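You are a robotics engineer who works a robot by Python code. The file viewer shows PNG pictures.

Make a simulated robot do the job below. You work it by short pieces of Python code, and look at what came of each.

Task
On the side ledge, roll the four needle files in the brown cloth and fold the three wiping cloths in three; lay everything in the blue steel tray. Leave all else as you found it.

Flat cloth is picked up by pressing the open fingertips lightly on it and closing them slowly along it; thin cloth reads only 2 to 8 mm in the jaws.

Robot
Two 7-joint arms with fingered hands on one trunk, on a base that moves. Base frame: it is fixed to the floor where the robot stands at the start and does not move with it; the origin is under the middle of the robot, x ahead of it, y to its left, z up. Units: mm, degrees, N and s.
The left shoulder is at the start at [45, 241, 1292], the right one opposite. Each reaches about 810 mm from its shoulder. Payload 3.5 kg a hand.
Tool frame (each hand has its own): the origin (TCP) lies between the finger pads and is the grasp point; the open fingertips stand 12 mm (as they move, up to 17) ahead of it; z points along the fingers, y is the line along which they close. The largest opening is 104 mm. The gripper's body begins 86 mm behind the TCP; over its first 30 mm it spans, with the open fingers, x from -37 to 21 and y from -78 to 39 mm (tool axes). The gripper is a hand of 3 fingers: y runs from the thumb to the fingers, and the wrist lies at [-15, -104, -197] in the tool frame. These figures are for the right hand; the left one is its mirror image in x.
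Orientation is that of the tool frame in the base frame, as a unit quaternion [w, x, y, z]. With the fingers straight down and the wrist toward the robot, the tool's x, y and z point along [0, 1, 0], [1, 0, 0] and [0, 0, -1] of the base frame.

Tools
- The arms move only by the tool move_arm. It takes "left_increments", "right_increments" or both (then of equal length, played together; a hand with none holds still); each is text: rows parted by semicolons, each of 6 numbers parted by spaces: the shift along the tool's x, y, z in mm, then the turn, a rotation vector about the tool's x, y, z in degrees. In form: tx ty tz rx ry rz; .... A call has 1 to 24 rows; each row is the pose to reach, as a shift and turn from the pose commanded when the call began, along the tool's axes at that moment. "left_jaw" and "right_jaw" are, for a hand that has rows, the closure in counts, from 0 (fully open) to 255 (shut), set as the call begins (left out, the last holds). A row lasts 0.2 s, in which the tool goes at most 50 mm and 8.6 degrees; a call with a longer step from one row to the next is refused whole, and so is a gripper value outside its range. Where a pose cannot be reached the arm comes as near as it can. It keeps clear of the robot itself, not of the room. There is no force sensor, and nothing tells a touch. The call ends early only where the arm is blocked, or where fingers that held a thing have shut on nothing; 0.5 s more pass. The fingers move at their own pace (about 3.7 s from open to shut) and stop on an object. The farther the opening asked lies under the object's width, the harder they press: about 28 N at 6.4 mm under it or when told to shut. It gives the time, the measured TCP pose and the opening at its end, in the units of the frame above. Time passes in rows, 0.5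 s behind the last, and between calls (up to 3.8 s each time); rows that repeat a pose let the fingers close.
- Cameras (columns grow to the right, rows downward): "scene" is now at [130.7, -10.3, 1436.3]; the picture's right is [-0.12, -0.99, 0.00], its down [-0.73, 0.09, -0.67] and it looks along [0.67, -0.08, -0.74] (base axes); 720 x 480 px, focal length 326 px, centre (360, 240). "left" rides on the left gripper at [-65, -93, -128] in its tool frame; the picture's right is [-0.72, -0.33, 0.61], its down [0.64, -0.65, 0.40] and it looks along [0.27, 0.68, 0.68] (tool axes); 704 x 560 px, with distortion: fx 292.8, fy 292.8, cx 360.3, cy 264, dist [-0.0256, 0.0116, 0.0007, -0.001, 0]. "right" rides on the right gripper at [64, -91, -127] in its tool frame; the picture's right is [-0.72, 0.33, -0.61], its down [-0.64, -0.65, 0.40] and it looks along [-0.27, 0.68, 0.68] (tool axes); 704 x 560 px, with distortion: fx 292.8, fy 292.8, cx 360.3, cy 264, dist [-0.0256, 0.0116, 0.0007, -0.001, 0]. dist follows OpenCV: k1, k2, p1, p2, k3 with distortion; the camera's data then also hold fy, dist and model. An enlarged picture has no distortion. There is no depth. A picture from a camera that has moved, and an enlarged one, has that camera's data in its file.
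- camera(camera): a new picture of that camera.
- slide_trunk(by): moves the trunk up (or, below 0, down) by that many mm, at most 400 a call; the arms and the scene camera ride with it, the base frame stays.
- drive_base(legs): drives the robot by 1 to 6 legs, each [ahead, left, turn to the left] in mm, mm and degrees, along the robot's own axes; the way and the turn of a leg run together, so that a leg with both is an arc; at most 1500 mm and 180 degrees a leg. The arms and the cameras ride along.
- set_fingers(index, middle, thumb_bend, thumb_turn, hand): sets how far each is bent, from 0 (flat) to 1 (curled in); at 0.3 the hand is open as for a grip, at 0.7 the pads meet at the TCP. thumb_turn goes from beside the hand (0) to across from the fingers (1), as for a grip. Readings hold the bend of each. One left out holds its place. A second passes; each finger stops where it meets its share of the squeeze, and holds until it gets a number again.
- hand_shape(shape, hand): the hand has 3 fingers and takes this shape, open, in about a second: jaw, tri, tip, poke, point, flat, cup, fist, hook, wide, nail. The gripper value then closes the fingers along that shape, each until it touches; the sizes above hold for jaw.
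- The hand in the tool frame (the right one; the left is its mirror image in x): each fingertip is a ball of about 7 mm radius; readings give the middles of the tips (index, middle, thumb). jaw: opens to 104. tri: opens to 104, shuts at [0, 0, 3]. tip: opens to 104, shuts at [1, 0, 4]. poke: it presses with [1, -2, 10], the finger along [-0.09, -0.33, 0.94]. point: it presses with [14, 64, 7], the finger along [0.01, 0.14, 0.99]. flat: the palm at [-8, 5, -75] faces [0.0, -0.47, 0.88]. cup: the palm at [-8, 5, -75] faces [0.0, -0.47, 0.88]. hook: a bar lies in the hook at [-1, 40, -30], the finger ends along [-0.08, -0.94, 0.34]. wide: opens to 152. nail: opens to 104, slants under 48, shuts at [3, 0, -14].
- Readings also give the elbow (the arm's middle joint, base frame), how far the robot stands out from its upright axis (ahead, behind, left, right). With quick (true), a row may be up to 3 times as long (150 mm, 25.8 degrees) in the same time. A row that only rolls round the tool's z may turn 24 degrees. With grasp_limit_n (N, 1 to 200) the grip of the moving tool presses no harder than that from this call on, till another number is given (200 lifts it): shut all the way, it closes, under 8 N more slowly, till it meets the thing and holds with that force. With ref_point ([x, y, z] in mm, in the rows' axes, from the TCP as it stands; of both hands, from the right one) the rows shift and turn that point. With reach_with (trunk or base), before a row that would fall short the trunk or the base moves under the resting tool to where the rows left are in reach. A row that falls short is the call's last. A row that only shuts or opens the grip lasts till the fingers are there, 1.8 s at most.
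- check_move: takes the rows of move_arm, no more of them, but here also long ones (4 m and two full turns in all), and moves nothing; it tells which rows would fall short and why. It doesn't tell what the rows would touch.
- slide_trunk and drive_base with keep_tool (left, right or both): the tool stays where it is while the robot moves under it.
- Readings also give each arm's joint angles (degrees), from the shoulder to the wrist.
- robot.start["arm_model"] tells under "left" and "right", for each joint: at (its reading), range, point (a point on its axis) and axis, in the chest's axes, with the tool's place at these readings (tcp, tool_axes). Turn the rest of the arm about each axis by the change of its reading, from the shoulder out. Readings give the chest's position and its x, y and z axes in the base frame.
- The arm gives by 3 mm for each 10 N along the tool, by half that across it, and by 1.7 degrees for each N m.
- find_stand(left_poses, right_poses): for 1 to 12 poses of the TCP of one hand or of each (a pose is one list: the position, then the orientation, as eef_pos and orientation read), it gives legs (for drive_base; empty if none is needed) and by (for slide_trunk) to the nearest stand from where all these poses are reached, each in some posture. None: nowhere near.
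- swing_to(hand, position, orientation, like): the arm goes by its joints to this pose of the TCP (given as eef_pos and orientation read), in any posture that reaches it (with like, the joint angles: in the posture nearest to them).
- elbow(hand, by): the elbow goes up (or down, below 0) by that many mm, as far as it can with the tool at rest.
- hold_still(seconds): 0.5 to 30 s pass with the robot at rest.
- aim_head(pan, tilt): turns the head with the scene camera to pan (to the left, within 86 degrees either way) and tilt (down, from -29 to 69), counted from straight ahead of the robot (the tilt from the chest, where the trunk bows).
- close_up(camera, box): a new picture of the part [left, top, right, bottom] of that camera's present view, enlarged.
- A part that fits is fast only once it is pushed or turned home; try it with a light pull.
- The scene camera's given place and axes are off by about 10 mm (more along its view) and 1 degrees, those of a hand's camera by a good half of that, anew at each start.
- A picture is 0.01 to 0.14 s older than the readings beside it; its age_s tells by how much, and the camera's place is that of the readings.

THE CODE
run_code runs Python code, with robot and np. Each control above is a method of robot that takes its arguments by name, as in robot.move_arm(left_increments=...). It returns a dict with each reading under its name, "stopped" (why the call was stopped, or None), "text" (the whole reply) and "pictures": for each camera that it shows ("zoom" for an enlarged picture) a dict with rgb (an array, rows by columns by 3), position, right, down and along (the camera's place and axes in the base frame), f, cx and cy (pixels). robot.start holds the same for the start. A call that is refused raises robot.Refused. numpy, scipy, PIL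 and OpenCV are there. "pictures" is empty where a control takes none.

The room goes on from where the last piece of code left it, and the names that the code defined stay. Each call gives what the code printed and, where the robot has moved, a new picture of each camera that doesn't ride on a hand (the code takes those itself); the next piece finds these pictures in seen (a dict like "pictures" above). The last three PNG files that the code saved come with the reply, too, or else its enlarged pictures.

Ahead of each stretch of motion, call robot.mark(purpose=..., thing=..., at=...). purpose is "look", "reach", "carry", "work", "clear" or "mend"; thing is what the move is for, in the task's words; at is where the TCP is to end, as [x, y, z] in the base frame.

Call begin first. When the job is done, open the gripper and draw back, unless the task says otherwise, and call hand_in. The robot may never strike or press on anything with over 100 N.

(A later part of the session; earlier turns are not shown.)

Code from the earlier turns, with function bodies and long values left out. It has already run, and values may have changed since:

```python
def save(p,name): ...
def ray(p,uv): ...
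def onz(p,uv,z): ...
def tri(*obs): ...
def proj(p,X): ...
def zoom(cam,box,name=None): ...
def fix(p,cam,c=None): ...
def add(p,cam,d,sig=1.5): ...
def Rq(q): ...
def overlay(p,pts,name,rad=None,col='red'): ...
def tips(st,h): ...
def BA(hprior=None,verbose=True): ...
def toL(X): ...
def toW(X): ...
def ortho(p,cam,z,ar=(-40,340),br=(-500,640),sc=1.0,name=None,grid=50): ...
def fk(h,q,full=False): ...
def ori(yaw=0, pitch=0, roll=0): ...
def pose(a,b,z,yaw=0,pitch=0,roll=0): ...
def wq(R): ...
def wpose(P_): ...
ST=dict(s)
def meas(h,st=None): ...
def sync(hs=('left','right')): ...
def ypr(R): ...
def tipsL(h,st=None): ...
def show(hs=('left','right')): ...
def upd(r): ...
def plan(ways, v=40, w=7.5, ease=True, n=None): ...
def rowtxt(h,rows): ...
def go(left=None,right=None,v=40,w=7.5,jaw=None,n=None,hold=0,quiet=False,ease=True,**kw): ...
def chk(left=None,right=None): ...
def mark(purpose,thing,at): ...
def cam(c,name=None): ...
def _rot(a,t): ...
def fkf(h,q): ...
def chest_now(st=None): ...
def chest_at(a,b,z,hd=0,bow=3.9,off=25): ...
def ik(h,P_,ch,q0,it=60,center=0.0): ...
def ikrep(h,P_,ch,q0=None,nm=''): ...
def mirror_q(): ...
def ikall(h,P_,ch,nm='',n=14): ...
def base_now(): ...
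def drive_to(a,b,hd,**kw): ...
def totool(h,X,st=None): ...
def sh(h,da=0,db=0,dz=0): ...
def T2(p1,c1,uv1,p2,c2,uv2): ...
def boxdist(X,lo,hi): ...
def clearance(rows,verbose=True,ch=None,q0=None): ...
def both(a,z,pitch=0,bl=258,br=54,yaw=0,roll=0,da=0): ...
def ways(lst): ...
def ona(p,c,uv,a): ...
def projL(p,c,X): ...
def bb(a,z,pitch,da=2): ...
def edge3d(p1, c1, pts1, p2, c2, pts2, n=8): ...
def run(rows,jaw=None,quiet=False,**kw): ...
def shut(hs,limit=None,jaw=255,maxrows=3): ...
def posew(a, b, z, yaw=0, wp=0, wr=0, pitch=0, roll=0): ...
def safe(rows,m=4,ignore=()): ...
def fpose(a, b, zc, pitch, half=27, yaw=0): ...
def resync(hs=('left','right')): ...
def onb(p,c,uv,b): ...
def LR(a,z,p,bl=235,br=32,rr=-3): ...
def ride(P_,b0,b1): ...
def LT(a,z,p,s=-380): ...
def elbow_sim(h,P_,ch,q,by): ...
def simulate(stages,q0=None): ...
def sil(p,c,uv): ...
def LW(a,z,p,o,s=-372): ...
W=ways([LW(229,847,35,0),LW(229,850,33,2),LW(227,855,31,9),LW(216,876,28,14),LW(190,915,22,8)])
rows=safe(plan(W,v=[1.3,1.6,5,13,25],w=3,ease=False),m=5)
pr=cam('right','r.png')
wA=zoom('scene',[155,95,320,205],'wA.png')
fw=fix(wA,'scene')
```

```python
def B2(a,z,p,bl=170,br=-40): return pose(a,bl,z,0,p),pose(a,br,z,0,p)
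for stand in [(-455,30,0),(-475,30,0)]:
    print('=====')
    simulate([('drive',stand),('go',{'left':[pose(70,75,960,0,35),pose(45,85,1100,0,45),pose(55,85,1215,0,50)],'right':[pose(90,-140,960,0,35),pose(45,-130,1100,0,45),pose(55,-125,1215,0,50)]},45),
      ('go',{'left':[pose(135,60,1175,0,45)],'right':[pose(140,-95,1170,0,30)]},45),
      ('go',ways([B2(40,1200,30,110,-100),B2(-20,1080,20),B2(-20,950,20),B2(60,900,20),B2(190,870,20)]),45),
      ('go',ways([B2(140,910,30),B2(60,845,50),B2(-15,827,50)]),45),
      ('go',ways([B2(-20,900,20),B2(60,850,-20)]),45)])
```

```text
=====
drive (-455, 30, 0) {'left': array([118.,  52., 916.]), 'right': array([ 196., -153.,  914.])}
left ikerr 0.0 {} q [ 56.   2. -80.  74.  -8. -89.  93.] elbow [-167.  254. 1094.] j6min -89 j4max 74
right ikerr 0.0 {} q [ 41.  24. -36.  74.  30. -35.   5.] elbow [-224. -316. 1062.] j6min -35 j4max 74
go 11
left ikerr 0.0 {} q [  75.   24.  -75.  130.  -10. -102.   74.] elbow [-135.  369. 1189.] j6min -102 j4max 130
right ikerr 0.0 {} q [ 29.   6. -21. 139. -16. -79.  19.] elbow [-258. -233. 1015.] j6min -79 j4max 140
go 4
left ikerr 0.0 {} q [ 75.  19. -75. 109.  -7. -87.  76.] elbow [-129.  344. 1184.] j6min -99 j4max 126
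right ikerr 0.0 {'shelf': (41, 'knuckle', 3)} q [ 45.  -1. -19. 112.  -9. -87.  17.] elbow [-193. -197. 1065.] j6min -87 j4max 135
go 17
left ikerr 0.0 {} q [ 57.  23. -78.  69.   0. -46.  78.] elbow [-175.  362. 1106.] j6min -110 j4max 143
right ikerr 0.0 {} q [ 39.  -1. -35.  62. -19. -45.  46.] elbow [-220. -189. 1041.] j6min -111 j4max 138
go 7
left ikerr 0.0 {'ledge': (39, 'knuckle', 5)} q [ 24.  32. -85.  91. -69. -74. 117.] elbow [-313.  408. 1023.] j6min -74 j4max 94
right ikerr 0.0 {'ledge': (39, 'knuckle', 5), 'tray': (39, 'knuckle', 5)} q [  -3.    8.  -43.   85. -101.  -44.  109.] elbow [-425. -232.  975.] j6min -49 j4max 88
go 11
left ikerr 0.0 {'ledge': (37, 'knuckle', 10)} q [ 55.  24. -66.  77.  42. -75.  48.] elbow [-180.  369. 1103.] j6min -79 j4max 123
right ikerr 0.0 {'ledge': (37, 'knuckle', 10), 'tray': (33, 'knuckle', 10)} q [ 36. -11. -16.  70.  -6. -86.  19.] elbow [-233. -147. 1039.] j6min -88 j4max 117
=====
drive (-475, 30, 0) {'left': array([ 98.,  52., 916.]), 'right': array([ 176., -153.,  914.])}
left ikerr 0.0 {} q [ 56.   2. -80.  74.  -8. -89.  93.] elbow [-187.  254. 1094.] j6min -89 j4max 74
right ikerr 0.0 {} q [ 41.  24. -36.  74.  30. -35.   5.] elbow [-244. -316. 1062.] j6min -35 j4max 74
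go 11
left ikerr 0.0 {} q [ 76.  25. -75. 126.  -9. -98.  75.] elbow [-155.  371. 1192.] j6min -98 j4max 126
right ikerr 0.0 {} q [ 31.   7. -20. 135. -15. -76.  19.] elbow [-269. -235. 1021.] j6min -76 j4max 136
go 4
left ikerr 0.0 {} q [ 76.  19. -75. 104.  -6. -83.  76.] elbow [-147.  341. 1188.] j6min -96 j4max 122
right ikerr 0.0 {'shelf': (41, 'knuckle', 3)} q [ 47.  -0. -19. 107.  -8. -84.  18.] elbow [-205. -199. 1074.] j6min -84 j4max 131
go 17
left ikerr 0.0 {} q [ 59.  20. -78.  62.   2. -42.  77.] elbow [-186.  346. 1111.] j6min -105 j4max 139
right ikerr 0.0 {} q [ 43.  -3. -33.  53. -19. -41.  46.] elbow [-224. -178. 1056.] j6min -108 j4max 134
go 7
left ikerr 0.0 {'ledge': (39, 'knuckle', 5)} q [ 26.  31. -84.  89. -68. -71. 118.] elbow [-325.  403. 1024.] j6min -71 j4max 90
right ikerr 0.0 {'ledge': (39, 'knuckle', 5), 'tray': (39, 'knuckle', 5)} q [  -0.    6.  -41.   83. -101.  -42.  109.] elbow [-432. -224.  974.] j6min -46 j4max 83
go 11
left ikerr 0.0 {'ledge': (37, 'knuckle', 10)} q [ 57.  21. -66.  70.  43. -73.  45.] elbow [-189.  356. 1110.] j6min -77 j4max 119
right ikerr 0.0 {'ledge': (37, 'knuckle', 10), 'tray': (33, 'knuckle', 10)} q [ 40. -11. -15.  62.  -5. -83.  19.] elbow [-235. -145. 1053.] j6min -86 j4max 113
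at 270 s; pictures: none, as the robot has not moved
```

```python
mark('reach','white wiping cloth on the shelf',[130,-30,1175])
drive_to(-470,30,0)
wB=zoom('scene',[335,65,445,138+20],'wB.png')
p0=cam('scene');ortho(p0,'scene',1158,(90,320),(-180,520),1.5,'o.png',50)
```

```text
base [-465.6   30.1   -0.7]
left tcp [106.3  47.7 916.8] ypr [20.9 22.4 -0.2] err [0. 0. 0.] w 32.8 elbow [-176.   252.7 1094. ] q [56.3, 2.6, -79.7, 74.1, -8.0, -88.7, 93.4]
right tcp [ 182.8 -157.2  914.9] ypr [21.1 22.2 -3. ] err [0. 0. 0.] w 30.8 elbow [-238.5 -317.9 1061. ] q [40.2, 23.5, -35.6, 74.3, 29.5, -35.4, 5.7]
at 272 s; pictures: scene, wB.png, o.png
```

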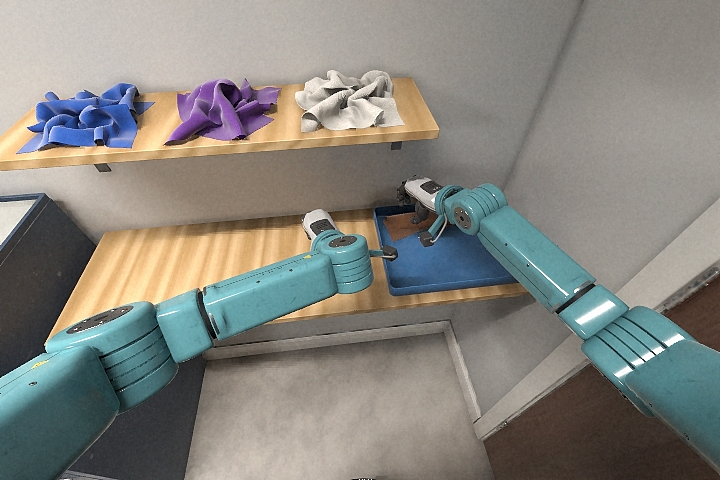

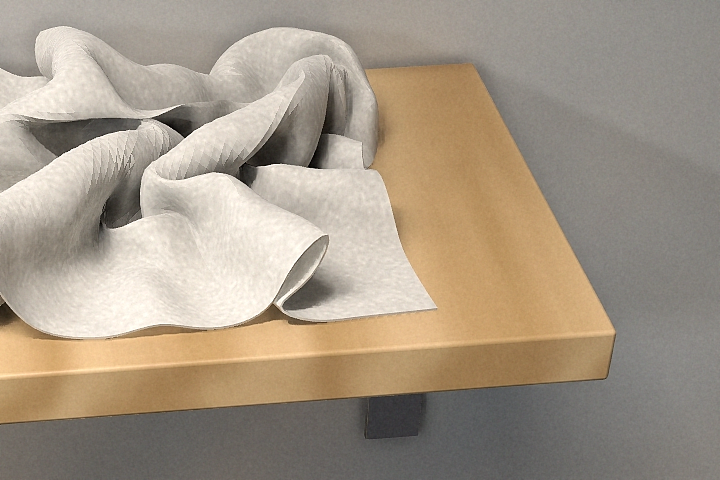

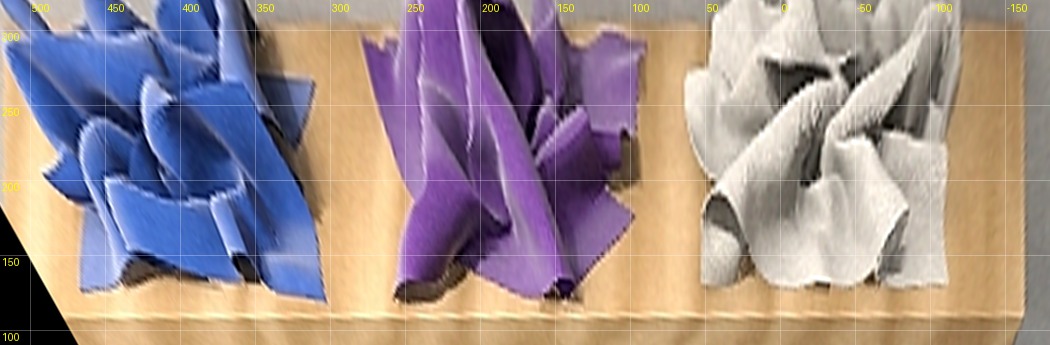

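```python
wC=zoom('scene',[285,85,360,135],'wC.png')
fw=fix(wB,'scene');print(toL(onz(fw,(437,308),1158)),T2(wA,'scene',(675,305),wB,'scene',(437,308)))
print(T2(wA,'scene',(554,265),wB,'scene',(328,236)))
print(toL(onz(fw,(614,333),1157)),toL(onz(fw,(100,371),1157)))
```

```text
[ 129.7 -112.3 1158. ] (array([ 122.9, -110.2, 1161.9]), np.float64(0.2984142222557156))
(array([ 126.6,  -76.3, 1185.3]), np.float64(0.08583244030248072))
[ 109.9 -163.  1157. ] [ 109.4   -6.2 1157. ]
at 272 s; pictures: wC.png
```

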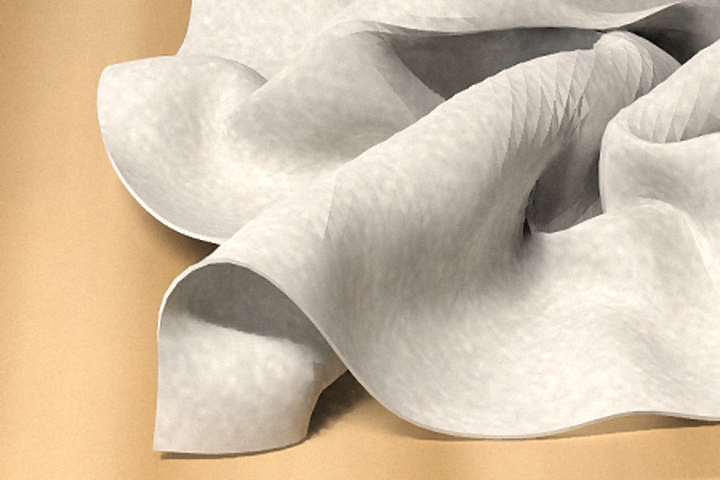

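```python
eA=[(132,471),(124,440),(115,412),(114,392),(125,375),(150,367),(180,373),(215,393),(250,412),(290,421),(340,415),(385,401),(410,386),(460,376),(495,362),(516,340)]
eC=[(155,451),(157,400),(158,340),(165,298),(190,270),(225,262),(270,278),(310,322),(350,370),(400,418),(460,436),(540,432),(620,414),(700,420)]
E=edge3d(wC,'scene',eC,wA,'scene',eA);print(E)
print('len',np.linalg.norm(np.diff(E[:,:3],axis=0),axis=1).cumsum())
print(edge3d(wC,'scene',[(230,455),(300,441),(318,395)],wA,'scene',[(132,471),(180,463),(215,449),(221,415),(232,402)]))
```

```text
[[ 501.2   82.4  943.3    0. ]
 [ 106.2   48.8 1180.     0. ]
 [ 110.3   47.6 1187.5    0. ]
 [ 131.6   47.1 1182.9    0. ]
 [   6.    35.1 1251.7    0. ]
 [ 121.5   36.6 1193.3    0. ]
 [ 116.4   29.9 1192.9    0. ]
 [ 116.    24.6 1185.7    0. ]
 [ 117.5   19.3 1176.5    0. ]
 [ 127.7   12.2 1161.9    0. ]
 [ 126.8    2.8 1158.5    0. ]
 [ 118.1   -9.9 1163.2    0.1]
 [ 114.   -22.4 1167.8    0. ]
 [ 124.2  -36.2 1159.8    0. ]]
len [461.7 470.3 492.2 635.8 765.2 773.6 782.6 793.3 812.5 822.6 838.6 852.5
 871.4]
[[ 122.8   39.9 1160.3    0.1]
 [ 159.2   29.7 1140.9    0. ]
 [ 138.9   25.2 1160.6    0. ]]
at 272 s; pictures: none, as the robot has not moved
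```

```python
W={'left':[pose(62,75,960,10,28),pose(40,100,1100,0,28,-20),pose(48,100,1195,0,20,-42),pose(85,92,1205,0,12,-50)],
   'right':[pose(85,-140,960,10,32),pose(45,-120,1100,0,42),pose(50,-103,1200,0,42),pose(100,-100,1205,0,40)]}
rows=safe(plan(W,v=42,w=7),m=8)
run(rows,jaw={'left':150,'right':158})
pl=cam('left','l.png');pr=cam('right','r.png');ps=zoom('scene',[255,55,435,175],'s.png')
```

```text
left ikerr 0.0 {'shelf': (41, 'knuckle', 7)} q [ 73.  46. -58. 111.  57. -46.  79.] elbow [-198.  466. 1206.] j6min -93 j4max 130
right ikerr 0.0 {} q [ 41.   1. -22. 122. -12. -84.  19.] elbow [-220. -209. 1051.] j6min -88 j4max 135
left tcp [  85.1   92.8 1205.1] ypr [  0.   11.7 -50.1] err [0.1 0.8 0.1] w 42.8 elbow [-198.7  465.9 1206. ] q [72.6, 45.7, -58.0, 110.5, 57.3, -45.8, 78.3]
right tcp [  99.7  -99.1 1205. ] ypr [-0.1 40.2 -0. ] err [-0.3  0.9 -0. ] w 37.5 elbow [-203.3 -266.5 1074. ] q [47.0, 12.9, -30.9, 122.6, -7.3, -86.4, 32.8]
at 275 s; pictures: scene, l.png, r.png, s.png
```

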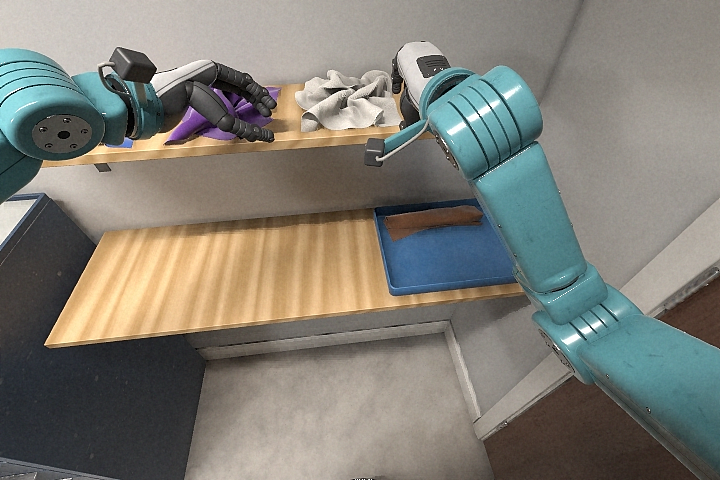

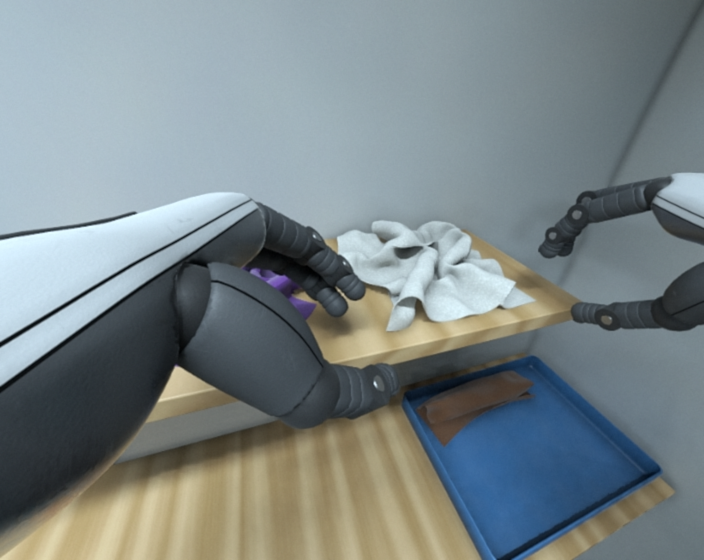

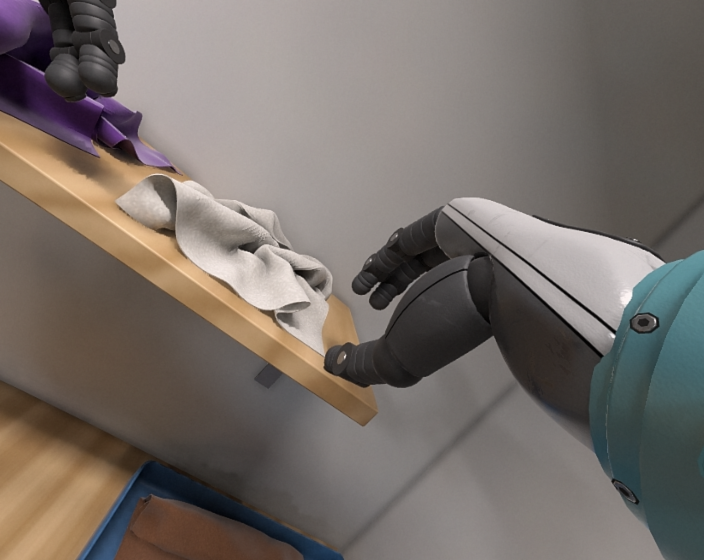

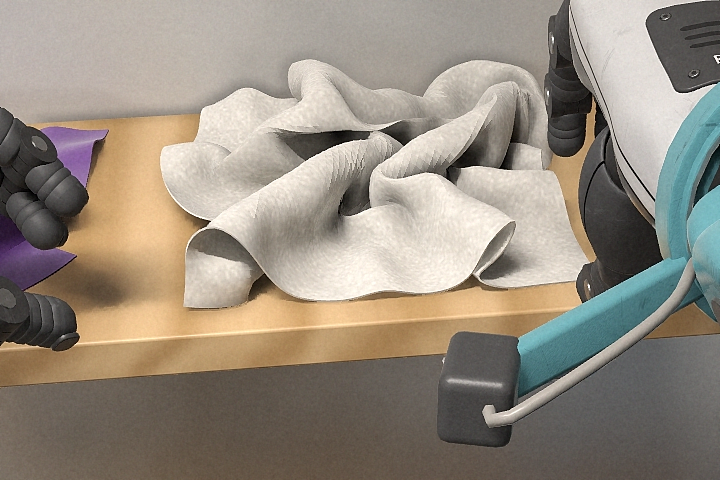

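```python
zl=zoom('left',[355,245,475,341],'l.png');zr=zoom('right',[100,155,220,251],'r.png')
```

```text
at 275 s; pictures: l.png, r.png
```

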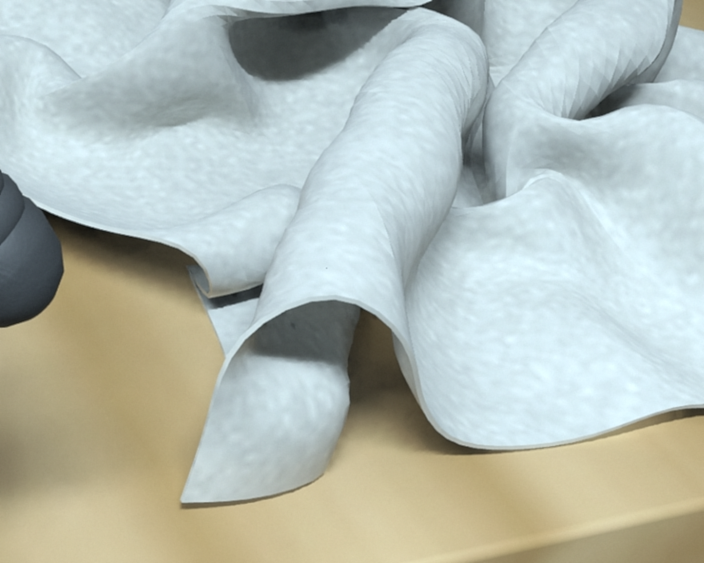

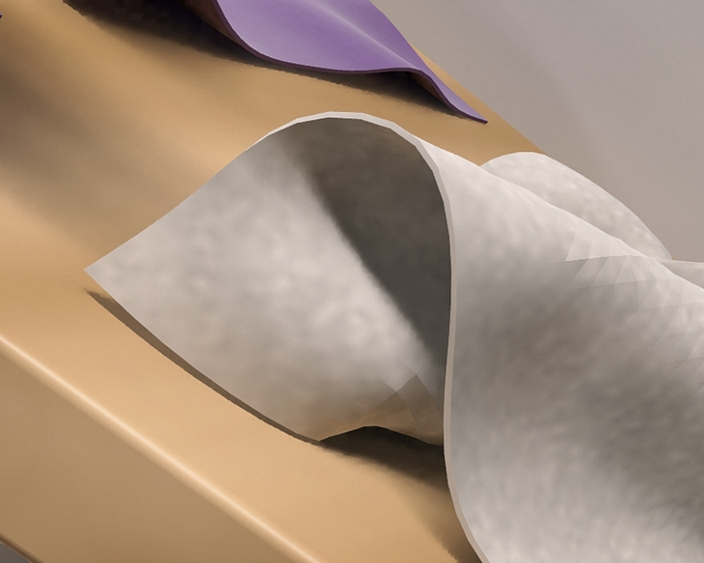

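```python
print(T2(zl,'left',(181,502),zr,'right',(84,270)))
eR=[(84,270),(170,207),(262,138),(300,118),(350,114),(400,128),(435,165),(452,240),(452,330),(447,420),(455,500),(485,560)]
print(edge3d(zl,'left',[(196,450),(212,400),(226,355),(260,322),(320,298),(370,310),(402,345),(418,395),(445,437)],zr,'right',eR))
print(edge3d(zl,'left',[(250,500),(320,480),(345,425)],zr,'right',[(84,270),(140,325),(220,385),(318,441),(370,426),(440,445)]))
print(T2(zl,'left',(181,502),wC,'scene',(155,451)))
print('shelf edge',onz(fix(zr,'right'),(150,445),1157) if 0 else toL(onz(fix(zr,'right'),(150,445),1157)),toL(onz(fix(zl,'left'),(600,520),1157)))
print('right corner',toL(onz(fix(pl,'left'),(535,300),1158)))
```

```text
(array([ 124.4,   51.8, 1162.4]), np.float64(0.6002955528714637))
[[ 125.4   50.4 1169.5    0. ]
 [ 125.9   48.9 1177.1    0.1]
 [ 126.4   47.7 1183.7    0. ]
 [ 150.5   27.8 1168.1    0. ]
 [ 121.8   38.5 1194.3    0. ]
 [ 115.6   35.4 1196.5    0. ]
 [ 122.2   24.1 1184.1    0. ]
 [ 124.2   17.9 1173.     0. ]
 [  96.4   35.8 1192.4    0.1]]
[[ 120.2   44.  1163.8    0. ]
 [ 121.9   32.5 1163.1    0. ]
 [ 129.2   24.8 1165.2    0. ]]
(array([ 124.7,   51.7, 1161.1]), np.float64(0.21292707812476355))
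shelf edge [ 114.6   34.  1157. ] [ 110.2   -6.7 1157. ]
right corner [ 129.2 -115.6 1158. ]
at 275 s; pictures: none, as the robot has not moved
```

```python
def tippose(h,a,b,zc,pitch,roll=0,yaw=0,off=None):
    R=ori(yaw,pitch,roll);t=np.array(ST[h+'_fingertips'][:2]).mean(0) if off is None else np.array(off)
    return (np.array([a,b,zc])-R.apply(t),R)
W={'left':[pose(108,74,1192,0,7,-50),pose(113,36,1177.5,0,5,-50)],
   'right':[tippose('right',140,-100,1200,36,off=[-2.5,37,6]),tippose('right',155,-100,1175,33,off=[-2.5,37,6])]}
rows=safe(plan(W,v=[14,10],w=5),m=0)
run(rows,jaw={'right':113})
print(ST['right_fingertips'],tipsL('right'),tipsL('left'))
pl=zoom('left',[300,230,500,390],'l.png');pr=zoom('right',[250,220,450,400],'r.png');ps=zoom('scene',[275,75,425,155],'s.png')
```

```text
left ikerr 0.0 {'shelf': (29, 'knuckle', 7)} q [ 75.  33. -62.  98.  57. -49.  79.] elbow [-161.  411. 1200.] j6min -49 j4max 108
right ikerr 0.0 {'shelf': (32, 'knuckle', 7)} q [ 46.  12. -31. 115.  -4. -84.  33.] elbow [-205. -263. 1072.] j6min -87 j4max 122
left tcp [ 113.2   36.4 1177. ] ypr [ -0.    5.1 -49.8] err [ 0.2  0.4 -0.5] w 42.8 elbow [-161.2  410.2 1198. ] q [74.4, 33.0, -61.2, 98.4, 56.6, -48.9, 78.7]
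right tcp [ 120.5  -97.3 1159.2] ypr [-0.2 32.9  0.2] err [-0.2  0.2 -0.7] w 56.0 elbow [-205.3 -260.8 1070. ] q [46.1, 11.8, -30.4, 114.8, -4.4, -84.5, 32.5]
[[7.1, 35.4, 4.0], [-10.7, 36.3, 4.9], [-0.2, -36.7, 2.4]] [[ 152.4  -90.3 1175.1]
 [ 153.6 -108.1 1174.8]
 [  90.9  -97.4 1137.3]] [[ 142.    29.3 1181.5]
 [ 143.1   40.8 1168.7]
 [  84.5   33.8 1172.5]]
at 277 s; pictures: scene, l.png, r.png, s.png
```

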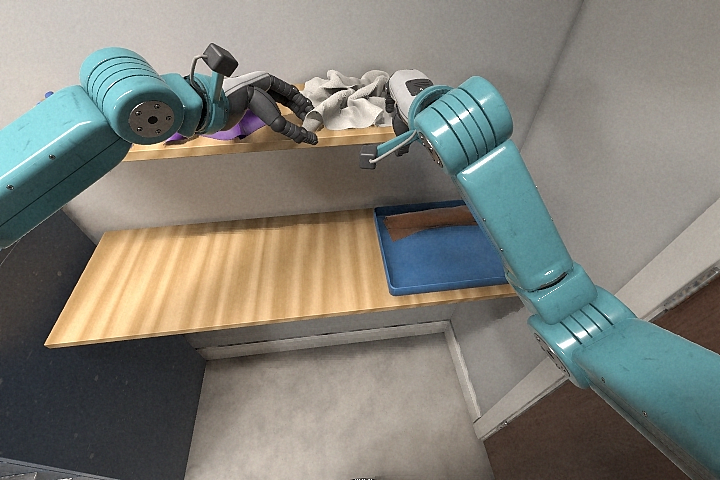

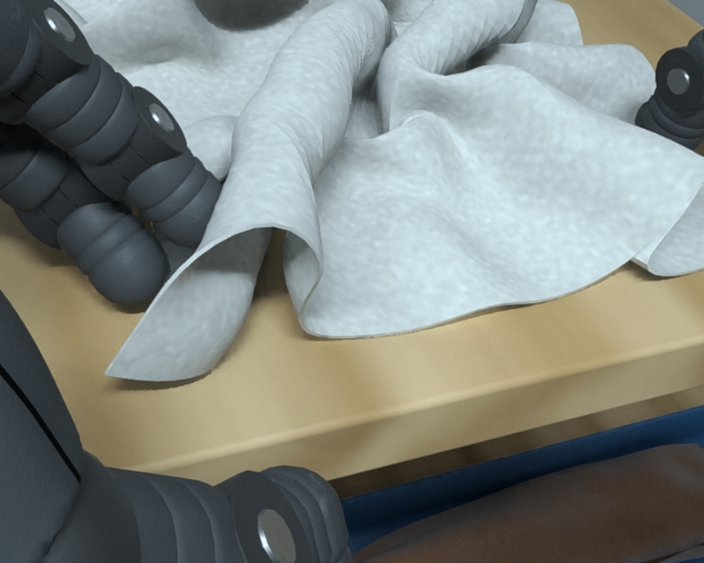

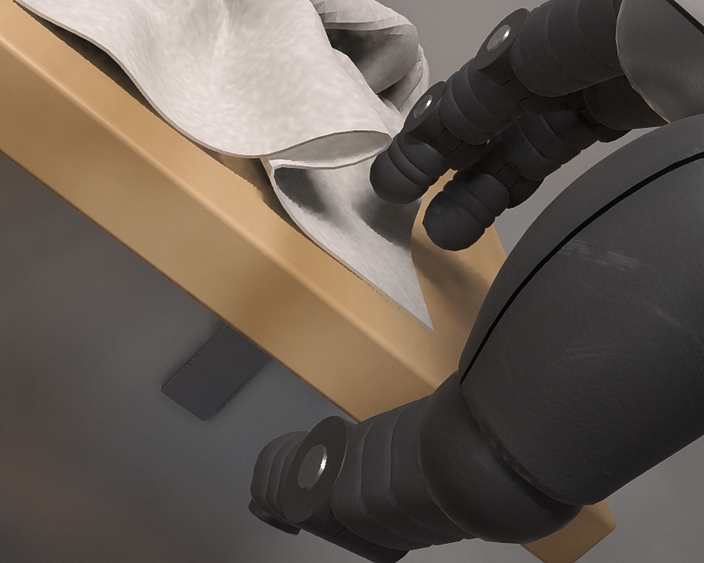

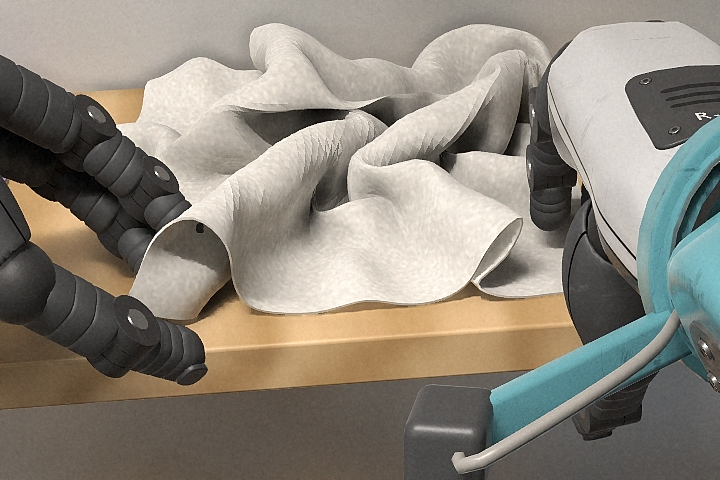

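```python
print(toL(onz(fix(pl,'left'),(106,375),1161.5)),toL(onz(fix(pl,'left'),(205,378),1162)))
for z in (1158,1160): print([toL(onz(fix(pr,'right'),uv,z)).round(1) for uv in [(433,330),(415,270),(412,230),(430,190),(330,250),(270,180)]])
print(T2(pr,'right',(433,330),wB,'scene',(437,308)))
print('shelf edge',[toL(onz(fix(pr,'right'),uv,z)).round(1) for uv in [(100,140),(340,310)] for z in (1157,1159)])
print('shelf edge L',[toL(onz(fix(pl,'left'),uv,z)).round(1) for uv in [(300,440),(650,345)] for z in (1157,1159)])
```

```text
[ 125.6   48.  1161.5] [ 120.5   31.9 1162. ]
[array([ 136.5, -116.6, 1158. ]), array([ 161.7, -114.2, 1158. ]), array([ 187.9, -116.3, 1158. ]), array([ 239.9, -131. , 1158. ]), array([ 134.5,  -85.8, 1158. ]), array([ 144.7,  -68.4, 1158. ])]
[array([ 130.9, -113.7, 1160. ]), array([ 155.4, -111.5, 1160. ]), array([ 180.7, -113.5, 1160. ]), array([ 231. , -127.7, 1160. ]), array([ 129.1,  -84. , 1160. ]), array([ 138.9,  -67.1, 1160. ])]
(array([ 122.9, -110.1, 1162.5]), np.float64(0.5553043620660799))
shelf edge [array([ 108.2,  -34.6, 1157. ]), array([ 103.6,  -34.4, 1159. ]), array([ 115.1,  -89.3, 1157. ]), array([ 110.3,  -87.3, 1159. ])]
shelf edge L [array([ 107.8,   18.6, 1157. ]), array([ 106.5,   19.5, 1159. ]), array([ 110.6,  -59.1, 1157. ]), array([ 109.2,  -57. , 1159. ])]
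at 277 s; pictures: none, as the robot has not moved
```

```python
mark('reach','white wiping cloth, two front corners',[121,-30,1170])
P1=tippose('right',154,-95,1164.3,33)
rr=plan({'right':[P1]},n=5)['right'];rl=plan({'left':[pose(121,34,1177.5,0,5,-50)]},n=7,ease=False)['left']
rows={'left':rl+[rl[-1]]*1,'right':rr+[rr[-1]]*3}
run(rows,jaw={'left':255},grasp_limit_n=20)
print(ST['left_fingertips'],ST['right_fingertips'],tipsL('right'))
pl=zoom('left',[300,230,500,390],'l.png');pr=zoom('right',[250,220,450,400],'r.png');ps=zoom('scene',[275,75,425,155],'s.png')
```

```text
left tcp [ 121.7   34.1 1179.1] ypr [ -0.1   5.1 -49.8] err [0.7 0.1 1.6] w 2.5 elbow [-157.3  404.8 1200. ] q [75.1, 31.7, -61.2, 95.7, 57.7, -48.5, 77.0]
right tcp [ 120.6  -93.1 1150.6] ypr [-0.2 33.4  0.2] err [-0.9  0.1  2.1] w 59.9 elbow [-210.6 -259.6 1065. ] q [44.8, 11.6, -31.2, 114.4, -6.0, -82.9, 33.3]
[[-6.2, 7.1, 3.9], [10.6, 5.6, 3.4], [0.5, -11.0, 3.5]] [[7.1, 35.4, 4.0], [-10.4, 36.4, 4.4], [-0.2, -36.7, 2.4]] [[ 152.4  -86.2 1166.8]
 [ 153.4 -103.7 1166.9]
 [  91.3  -93.2 1128.4]]
at 280 s; pictures: scene, l.png, r.png, s.png
```

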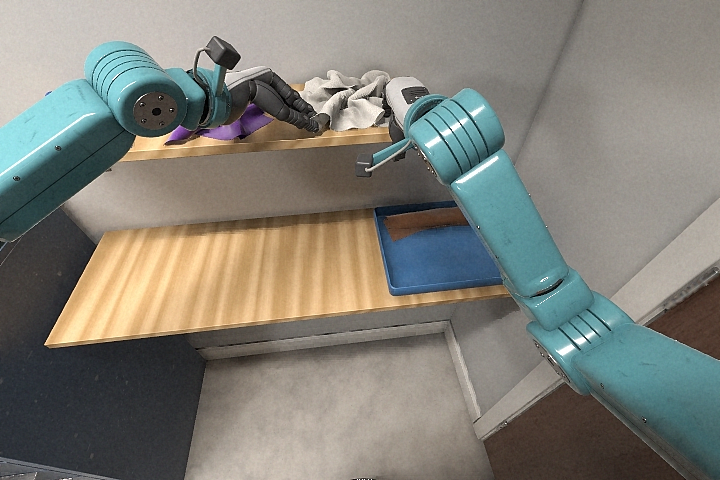

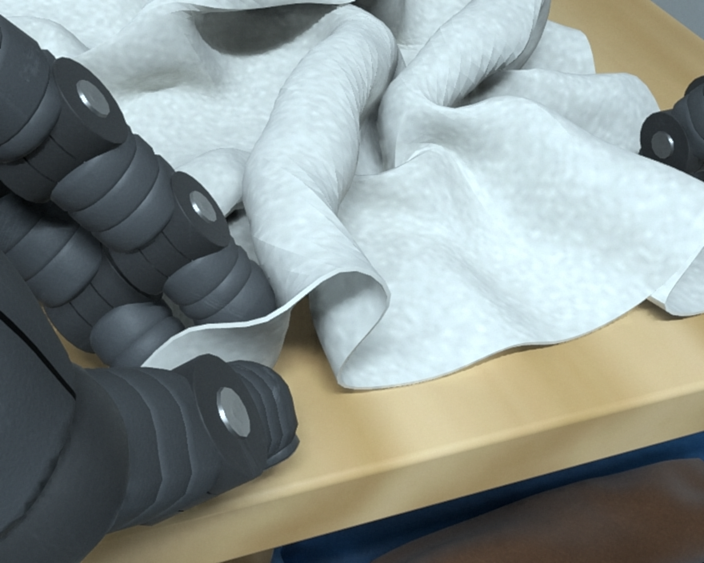

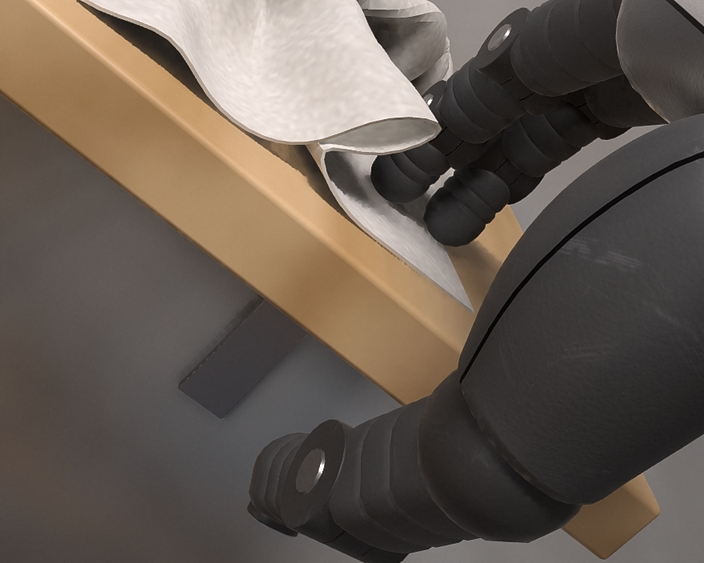

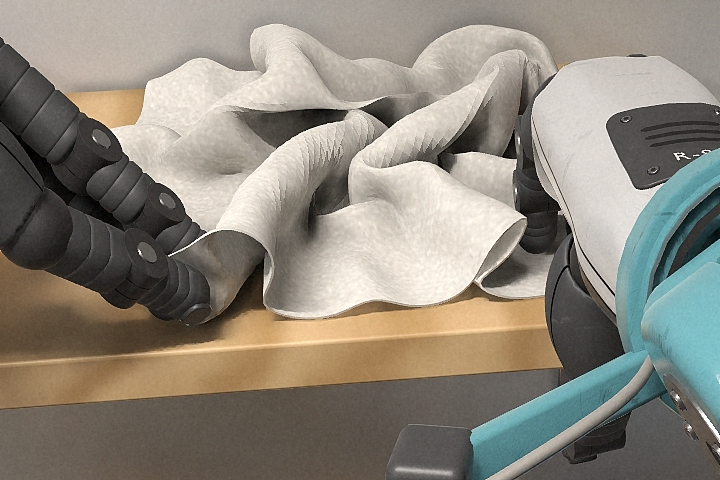

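```python
rows=plan({'right':[tippose('right',133,-96,1165.3,45),tippose('right',112,-97,1165.3,56)]},v=9,w=4)
safe(rows,m=0);run(rows)
print(ST['right_fingertips'],tipsL('right'))
pl=cam('left','l.png');pr=zoom('right',[250,220,450,400],'r.png');ps=zoom('scene',[275,75,425,155],'s.png')
```

```text
right ikerr 0.0 {'shelf': (16, 'knuckle', 2)} q [ 26.  17. -36. 123. -34. -58.  47.] elbow [-293. -286. 1013.] j6min -81 j4max 123
right tcp [  87.8  -94.9 1139.7] ypr [ 0.3 56.2 -0.3] err [-0.6  0.5  1.8] w 59.1 elbow [-291.2 -287.  1014.1] q [26.5, 17.5, -36.2, 123.3, -33.7, -58.5, 47.7]
[[7.1, 35.4, 4.0], [-9.9, 35.6, 4.3], [-0.2, -36.7, 2.4]] [[ 110.8  -87.7 1166.9]
 [ 111.2 -104.7 1166.9]
 [  69.4  -95.2 1107.9]]
at 282 s; pictures: scene, l.png, r.png, s.png
```

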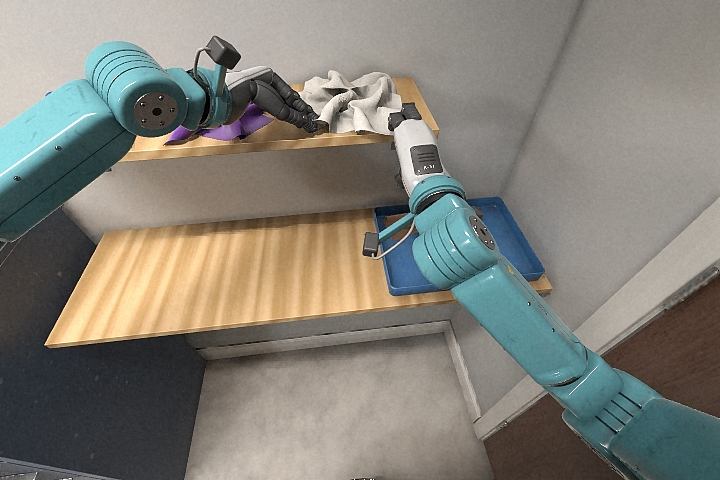

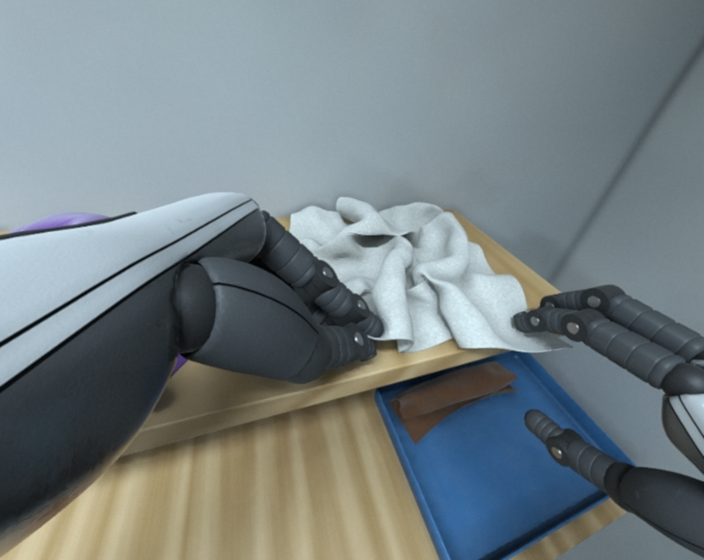

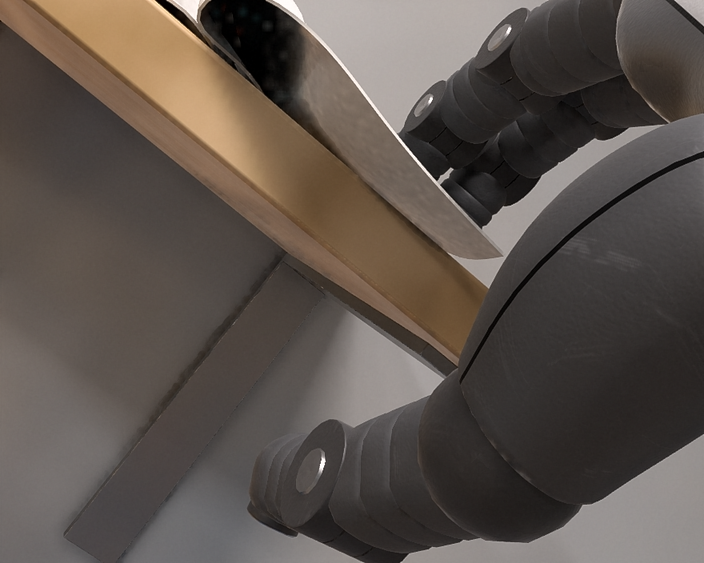

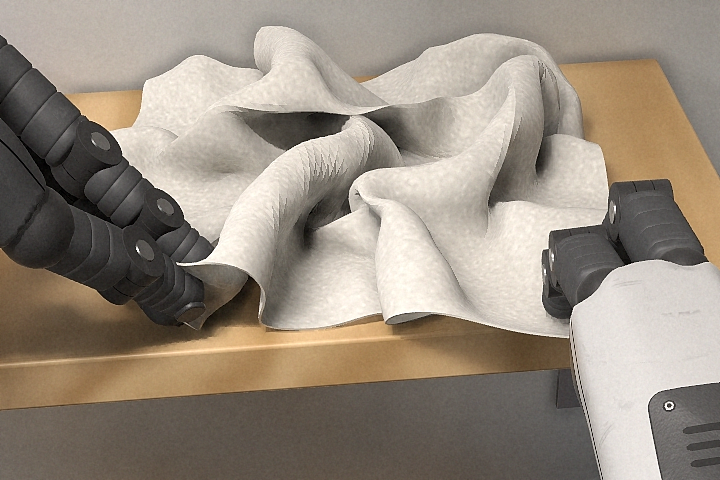

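```python
rr=plan({'right':[pose(100,-95.4,1163,0,56)]},n=10,ease=False)['right']
run({'right':rr+[rr[-1]]},jaw={'right':255},grasp_limit_n=20)
print(ST['left_fingertips'],ST['right_fingertips'],tipsL('right'))
pl=cam('left','l.png');pr=zoom('right',[250,220,450,400],'r.png');ps=zoom('scene',[275,75,425,155],'s.png')
```

```text
right tcp [  99.   -95.4 1165.6] ypr [ 0.2 56.1 -0.2] err [-1.   0.   2.6] w 0.0 elbow [-270.5 -283.6 1025. ] q [31.0, 16.6, -35.2, 122.8, -29.3, -61.0, 44.5]
[[-5.9, -0.7, 2.6], [13.1, -0.3, 3.9], [3.0, -7.0, 2.6]] [[5.9, 5.4, 5.2], [-10.9, 6.1, 5.4], [-0.6, -9.2, 3.9]] [[ 106.3  -89.5 1167.2]
 [ 106.9 -106.3 1167.7]
 [  97.1  -96.  1155.8]]
at 285 s; pictures: scene, l.png, r.png, s.png
```

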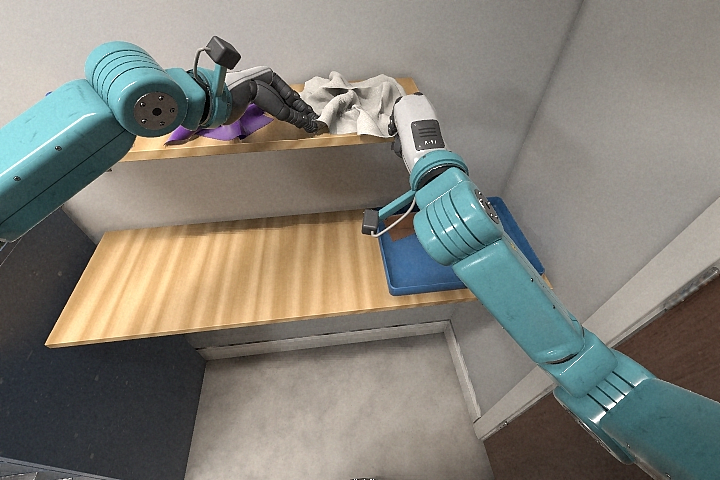

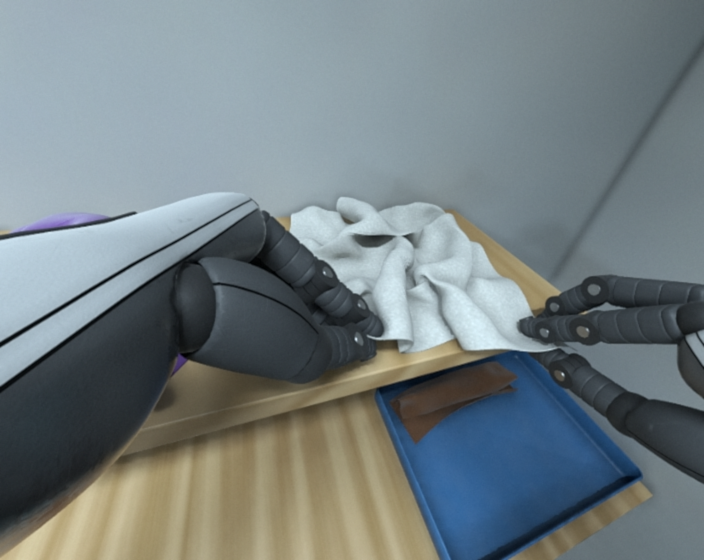

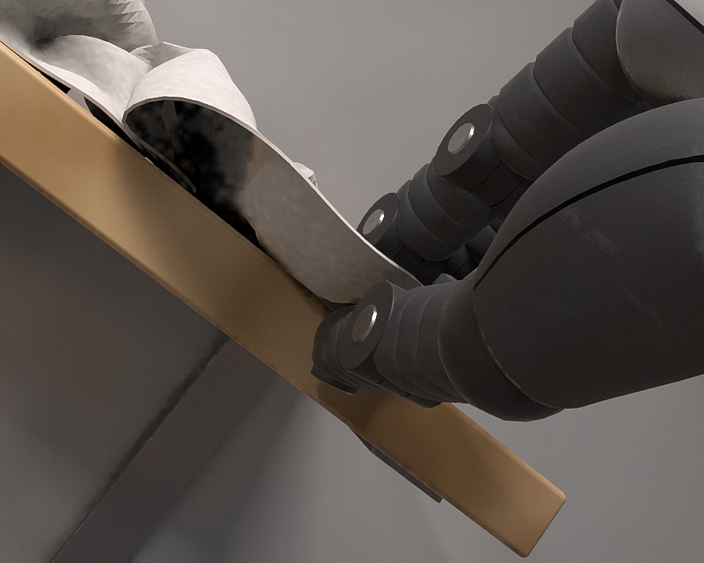

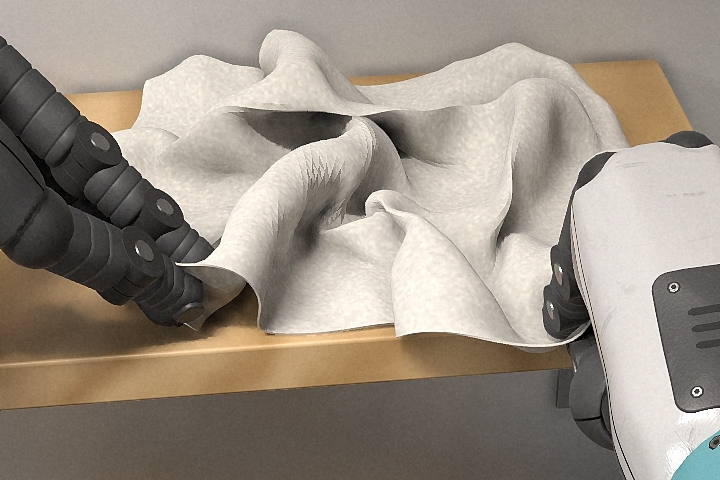

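```python
mark('carry','white wiping cloth, from the shelf to the side ledge',[30,-25,1220])
W={'left':[pose(121,34,1180,0,5,-50),pose(105,45,1205,0,15,-36),pose(45,68,1222,0,28,-12)],
   'right':[pose(99,-95.4,1167,0,56),pose(90,-103,1197,0,48),pose(45,-116,1222,0,35)]}
rows=safe(plan(W,v=[3,14,22],w=6,ease=True),m=5);run(rows)
print(ST['left_fingertips'],ST['right_fingertips'])
pl=cam('left','l.png');pr=cam('right','r.png');ps=zoom('scene',[255,45,465,185],'s.png')
```

```text
left ikerr 0.0 {'shelf': (29, 'knuckle', 0)} q [ 91.  30. -73. 124.  31. -91.  86.] elbow [-143.  394. 1269.] j6min -91 j4max 124
right ikerr 0.0 {'shelf': (39, 'knuckle', 0)} q [  49.   12.  -27.  133.   -2. -103.   29.] elbow [-197. -266. 1082.] j6min -103 j4max 133
left tcp [  45.3   68.8 1222.2] ypr [  0.4  28.1 -12.3] err [0.3 0.8 0.2] w 0.0 elbow [-142.5  395.  1267. ] q [90.6, 30.2, -72.6, 124.2, 30.6, -90.9, 86.2]
right tcp [  45.2 -116.  1221.7] ypr [-0.  35.3 -0. ] err [ 0.2 -0.  -0.3] w 0.0 elbow [-197.4 -265.5 1081. ] q [48.6, 12.5, -27.0, 133.2, -2.2, -102.6, 28.9]
[[-6.3, -0.1, 3.2], [10.7, 0.9, 5.0], [2.8, -4.8, 3.0]] [[6.4, 0.7, 3.2], [-13.1, 0.5, 5.0], [-3.5, -2.9, 2.6]]
at 288 s; pictures: scene, l.png, r.png, s.png
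```

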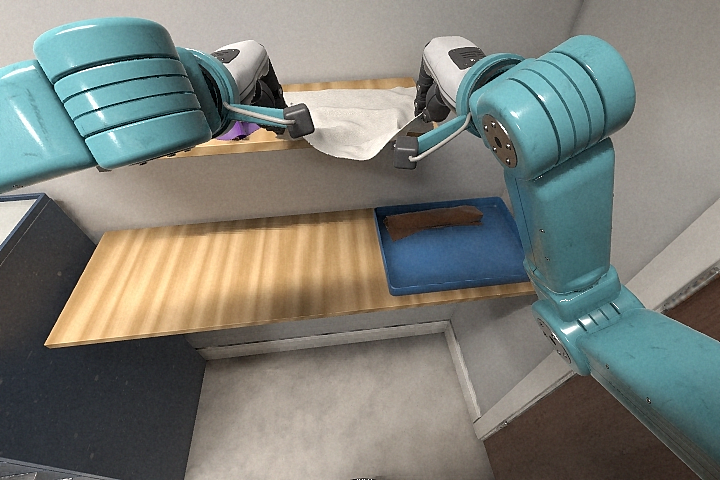

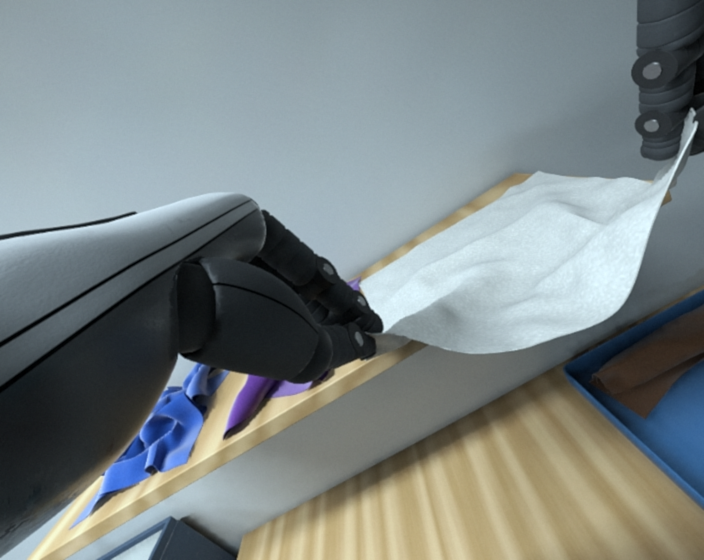

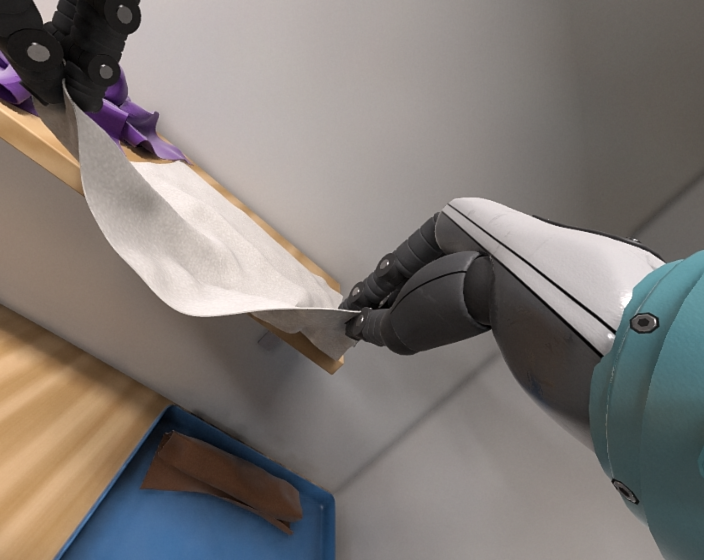

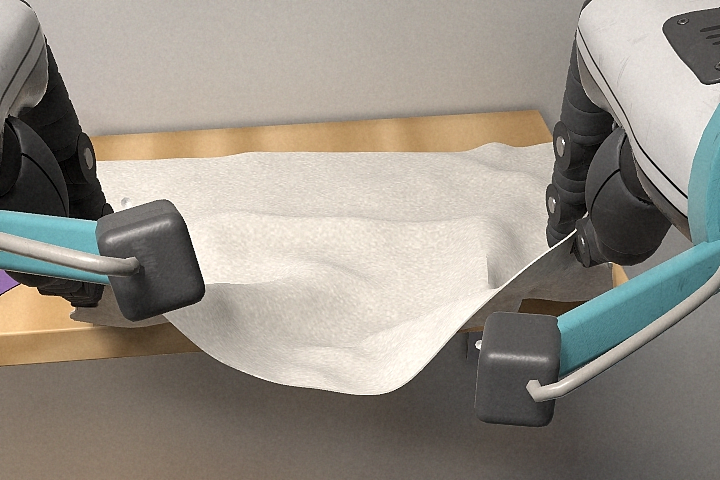

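```python
eS=[(165,316),(200,352),(250,378),(310,389),(370,395),(400,388),(430,360),(470,318),(520,275),(577,230)]
eR=[(64,80),(76,115),(80,170),(92,215),(125,262),(165,303),(190,316),(250,312),(300,308),(358,312)]
eL=[(382,333),(420,343),(470,353),(530,346),(590,328),(622,305),(645,245),(670,180),(695,112)]
E=edge3d(pr,'right',eR,ps,'scene',[(100,290)]+eS);print(E.round(1))
E2=edge3d(pl,'left',eL,ps,'scene',[(100,290)]+eS);print(E2.round(1))
print(toL(onz(fix(pr,'right'),(130,163),1159)),toL(onz(fix(pr,'right'),(184,162),1159)),toL(onz(fix(pl,'left'),(538,171),1159)),toL(onz(fix(ps,'scene'),(300,152),1159)),toL(onz(fix(ps,'scene'),(555,143),1159)))
```

```text
[[ -99.2  -34.2 1271.4    0. ]
 [ -97.5  -34.2 1269.8    0. ]
 [ -93.3  -33.3 1265.2    0. ]
 [ -87.4  -32.6 1259.2    0. ]
 [ -74.2  -32.8 1247.9    0. ]
 [  29.   -26.2 1169.2    0. ]
 [  -1.1  -41.  1193.1    0. ]
 [   5.9  -59.  1206.7    0.1]
 [   4.   -73.8 1223.5    0. ]
 [  19.2 -100.8 1234.2    0.1]]
[[ 112.5   74.3 1172.8    0.2]
 [  25.2   42.7 1211.1    0.2]
 [  26.7   25.3 1189.6    0.1]
 [  20.8   -0.8 1180.7    0.1]
 [  14.3  -26.2 1179.2    0. ]
 [  14.7  -42.8 1181.4    0. ]
 [  18.9  -62.8 1199.8    0.1]
 [  27.1  -86.8 1216.1    0.1]
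 [  30.1 -106.4 1233.2    2.4]]
[ 170.9   88.8 1159. ] [ 278.3   94.2 1159. ] [ 263.3 -169.6 1159. ] [ 265.8  -23.8 1159. ] [ 257.9 -162.  1159. ]
at 288 s; pictures: none, as the robot has not moved
```

```python
def C2(a,z,p,bc,sp=222,yaw=0,roll=0): return pose(a,bc+sp/2,z,-yaw,p,-roll),pose(a,bc-sp/2,z,yaw,p,roll)
for lst in ([C2(0,1270,35,-32),C2(-20,1330,45,-32),C2(-30,1150,25,-30)],[C2(-10,1230,25,-32),C2(-45,1200,15,-32),C2(-40,1120,10,-30)],[C2(10,1300,50,-32),C2(0,1370,60,-32),C2(-20,1150,30,-30)]):
    print('==');simulate([('go',ways(lst),30)])
```

```text
==
go 14
left ikerr 0.9 {} q [  93.   24.  -87.  136.   30. -111.   99.] elbow [-130.  365. 1273.] j6min -115 j4max 136
right ikerr 22.3 {'side': (-18, 'elbow', 13), 'frame': (-28, 'elbow', 12)} q [  61.   44.  -52.  144.   21. -105.   68.] elbow [-222. -408. 1163.] j6min -115 j4max 144
==
go 8
left ikerr 0.2 {} q [  87.   25.  -79.  130.   42. -108.   92.] elbow [-133.  368. 1244.] j6min -115 j4max 131
right ikerr 21.5 {'side': (-12, 'elbow', 7), 'frame': (-26, 'elbow', 7)} q [  63.   43.  -50.  140.   37. -107.   68.] elbow [-214. -402. 1168.] j6min -115 j4max 142
==
go 18
left ikerr 0.8 {} q [  90.   24.  -88.  136.   21. -111.   96.] elbow [-131.  365. 1257.] j6min -115 j4max 136
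right ikerr 23.2 {} q [  37.   26.  -31.  144.    2. -105.   40.] elbow [-254. -334. 1056.] j6min -115 j4max 144
at 288 s; pictures: none, as the robot has not moved
```

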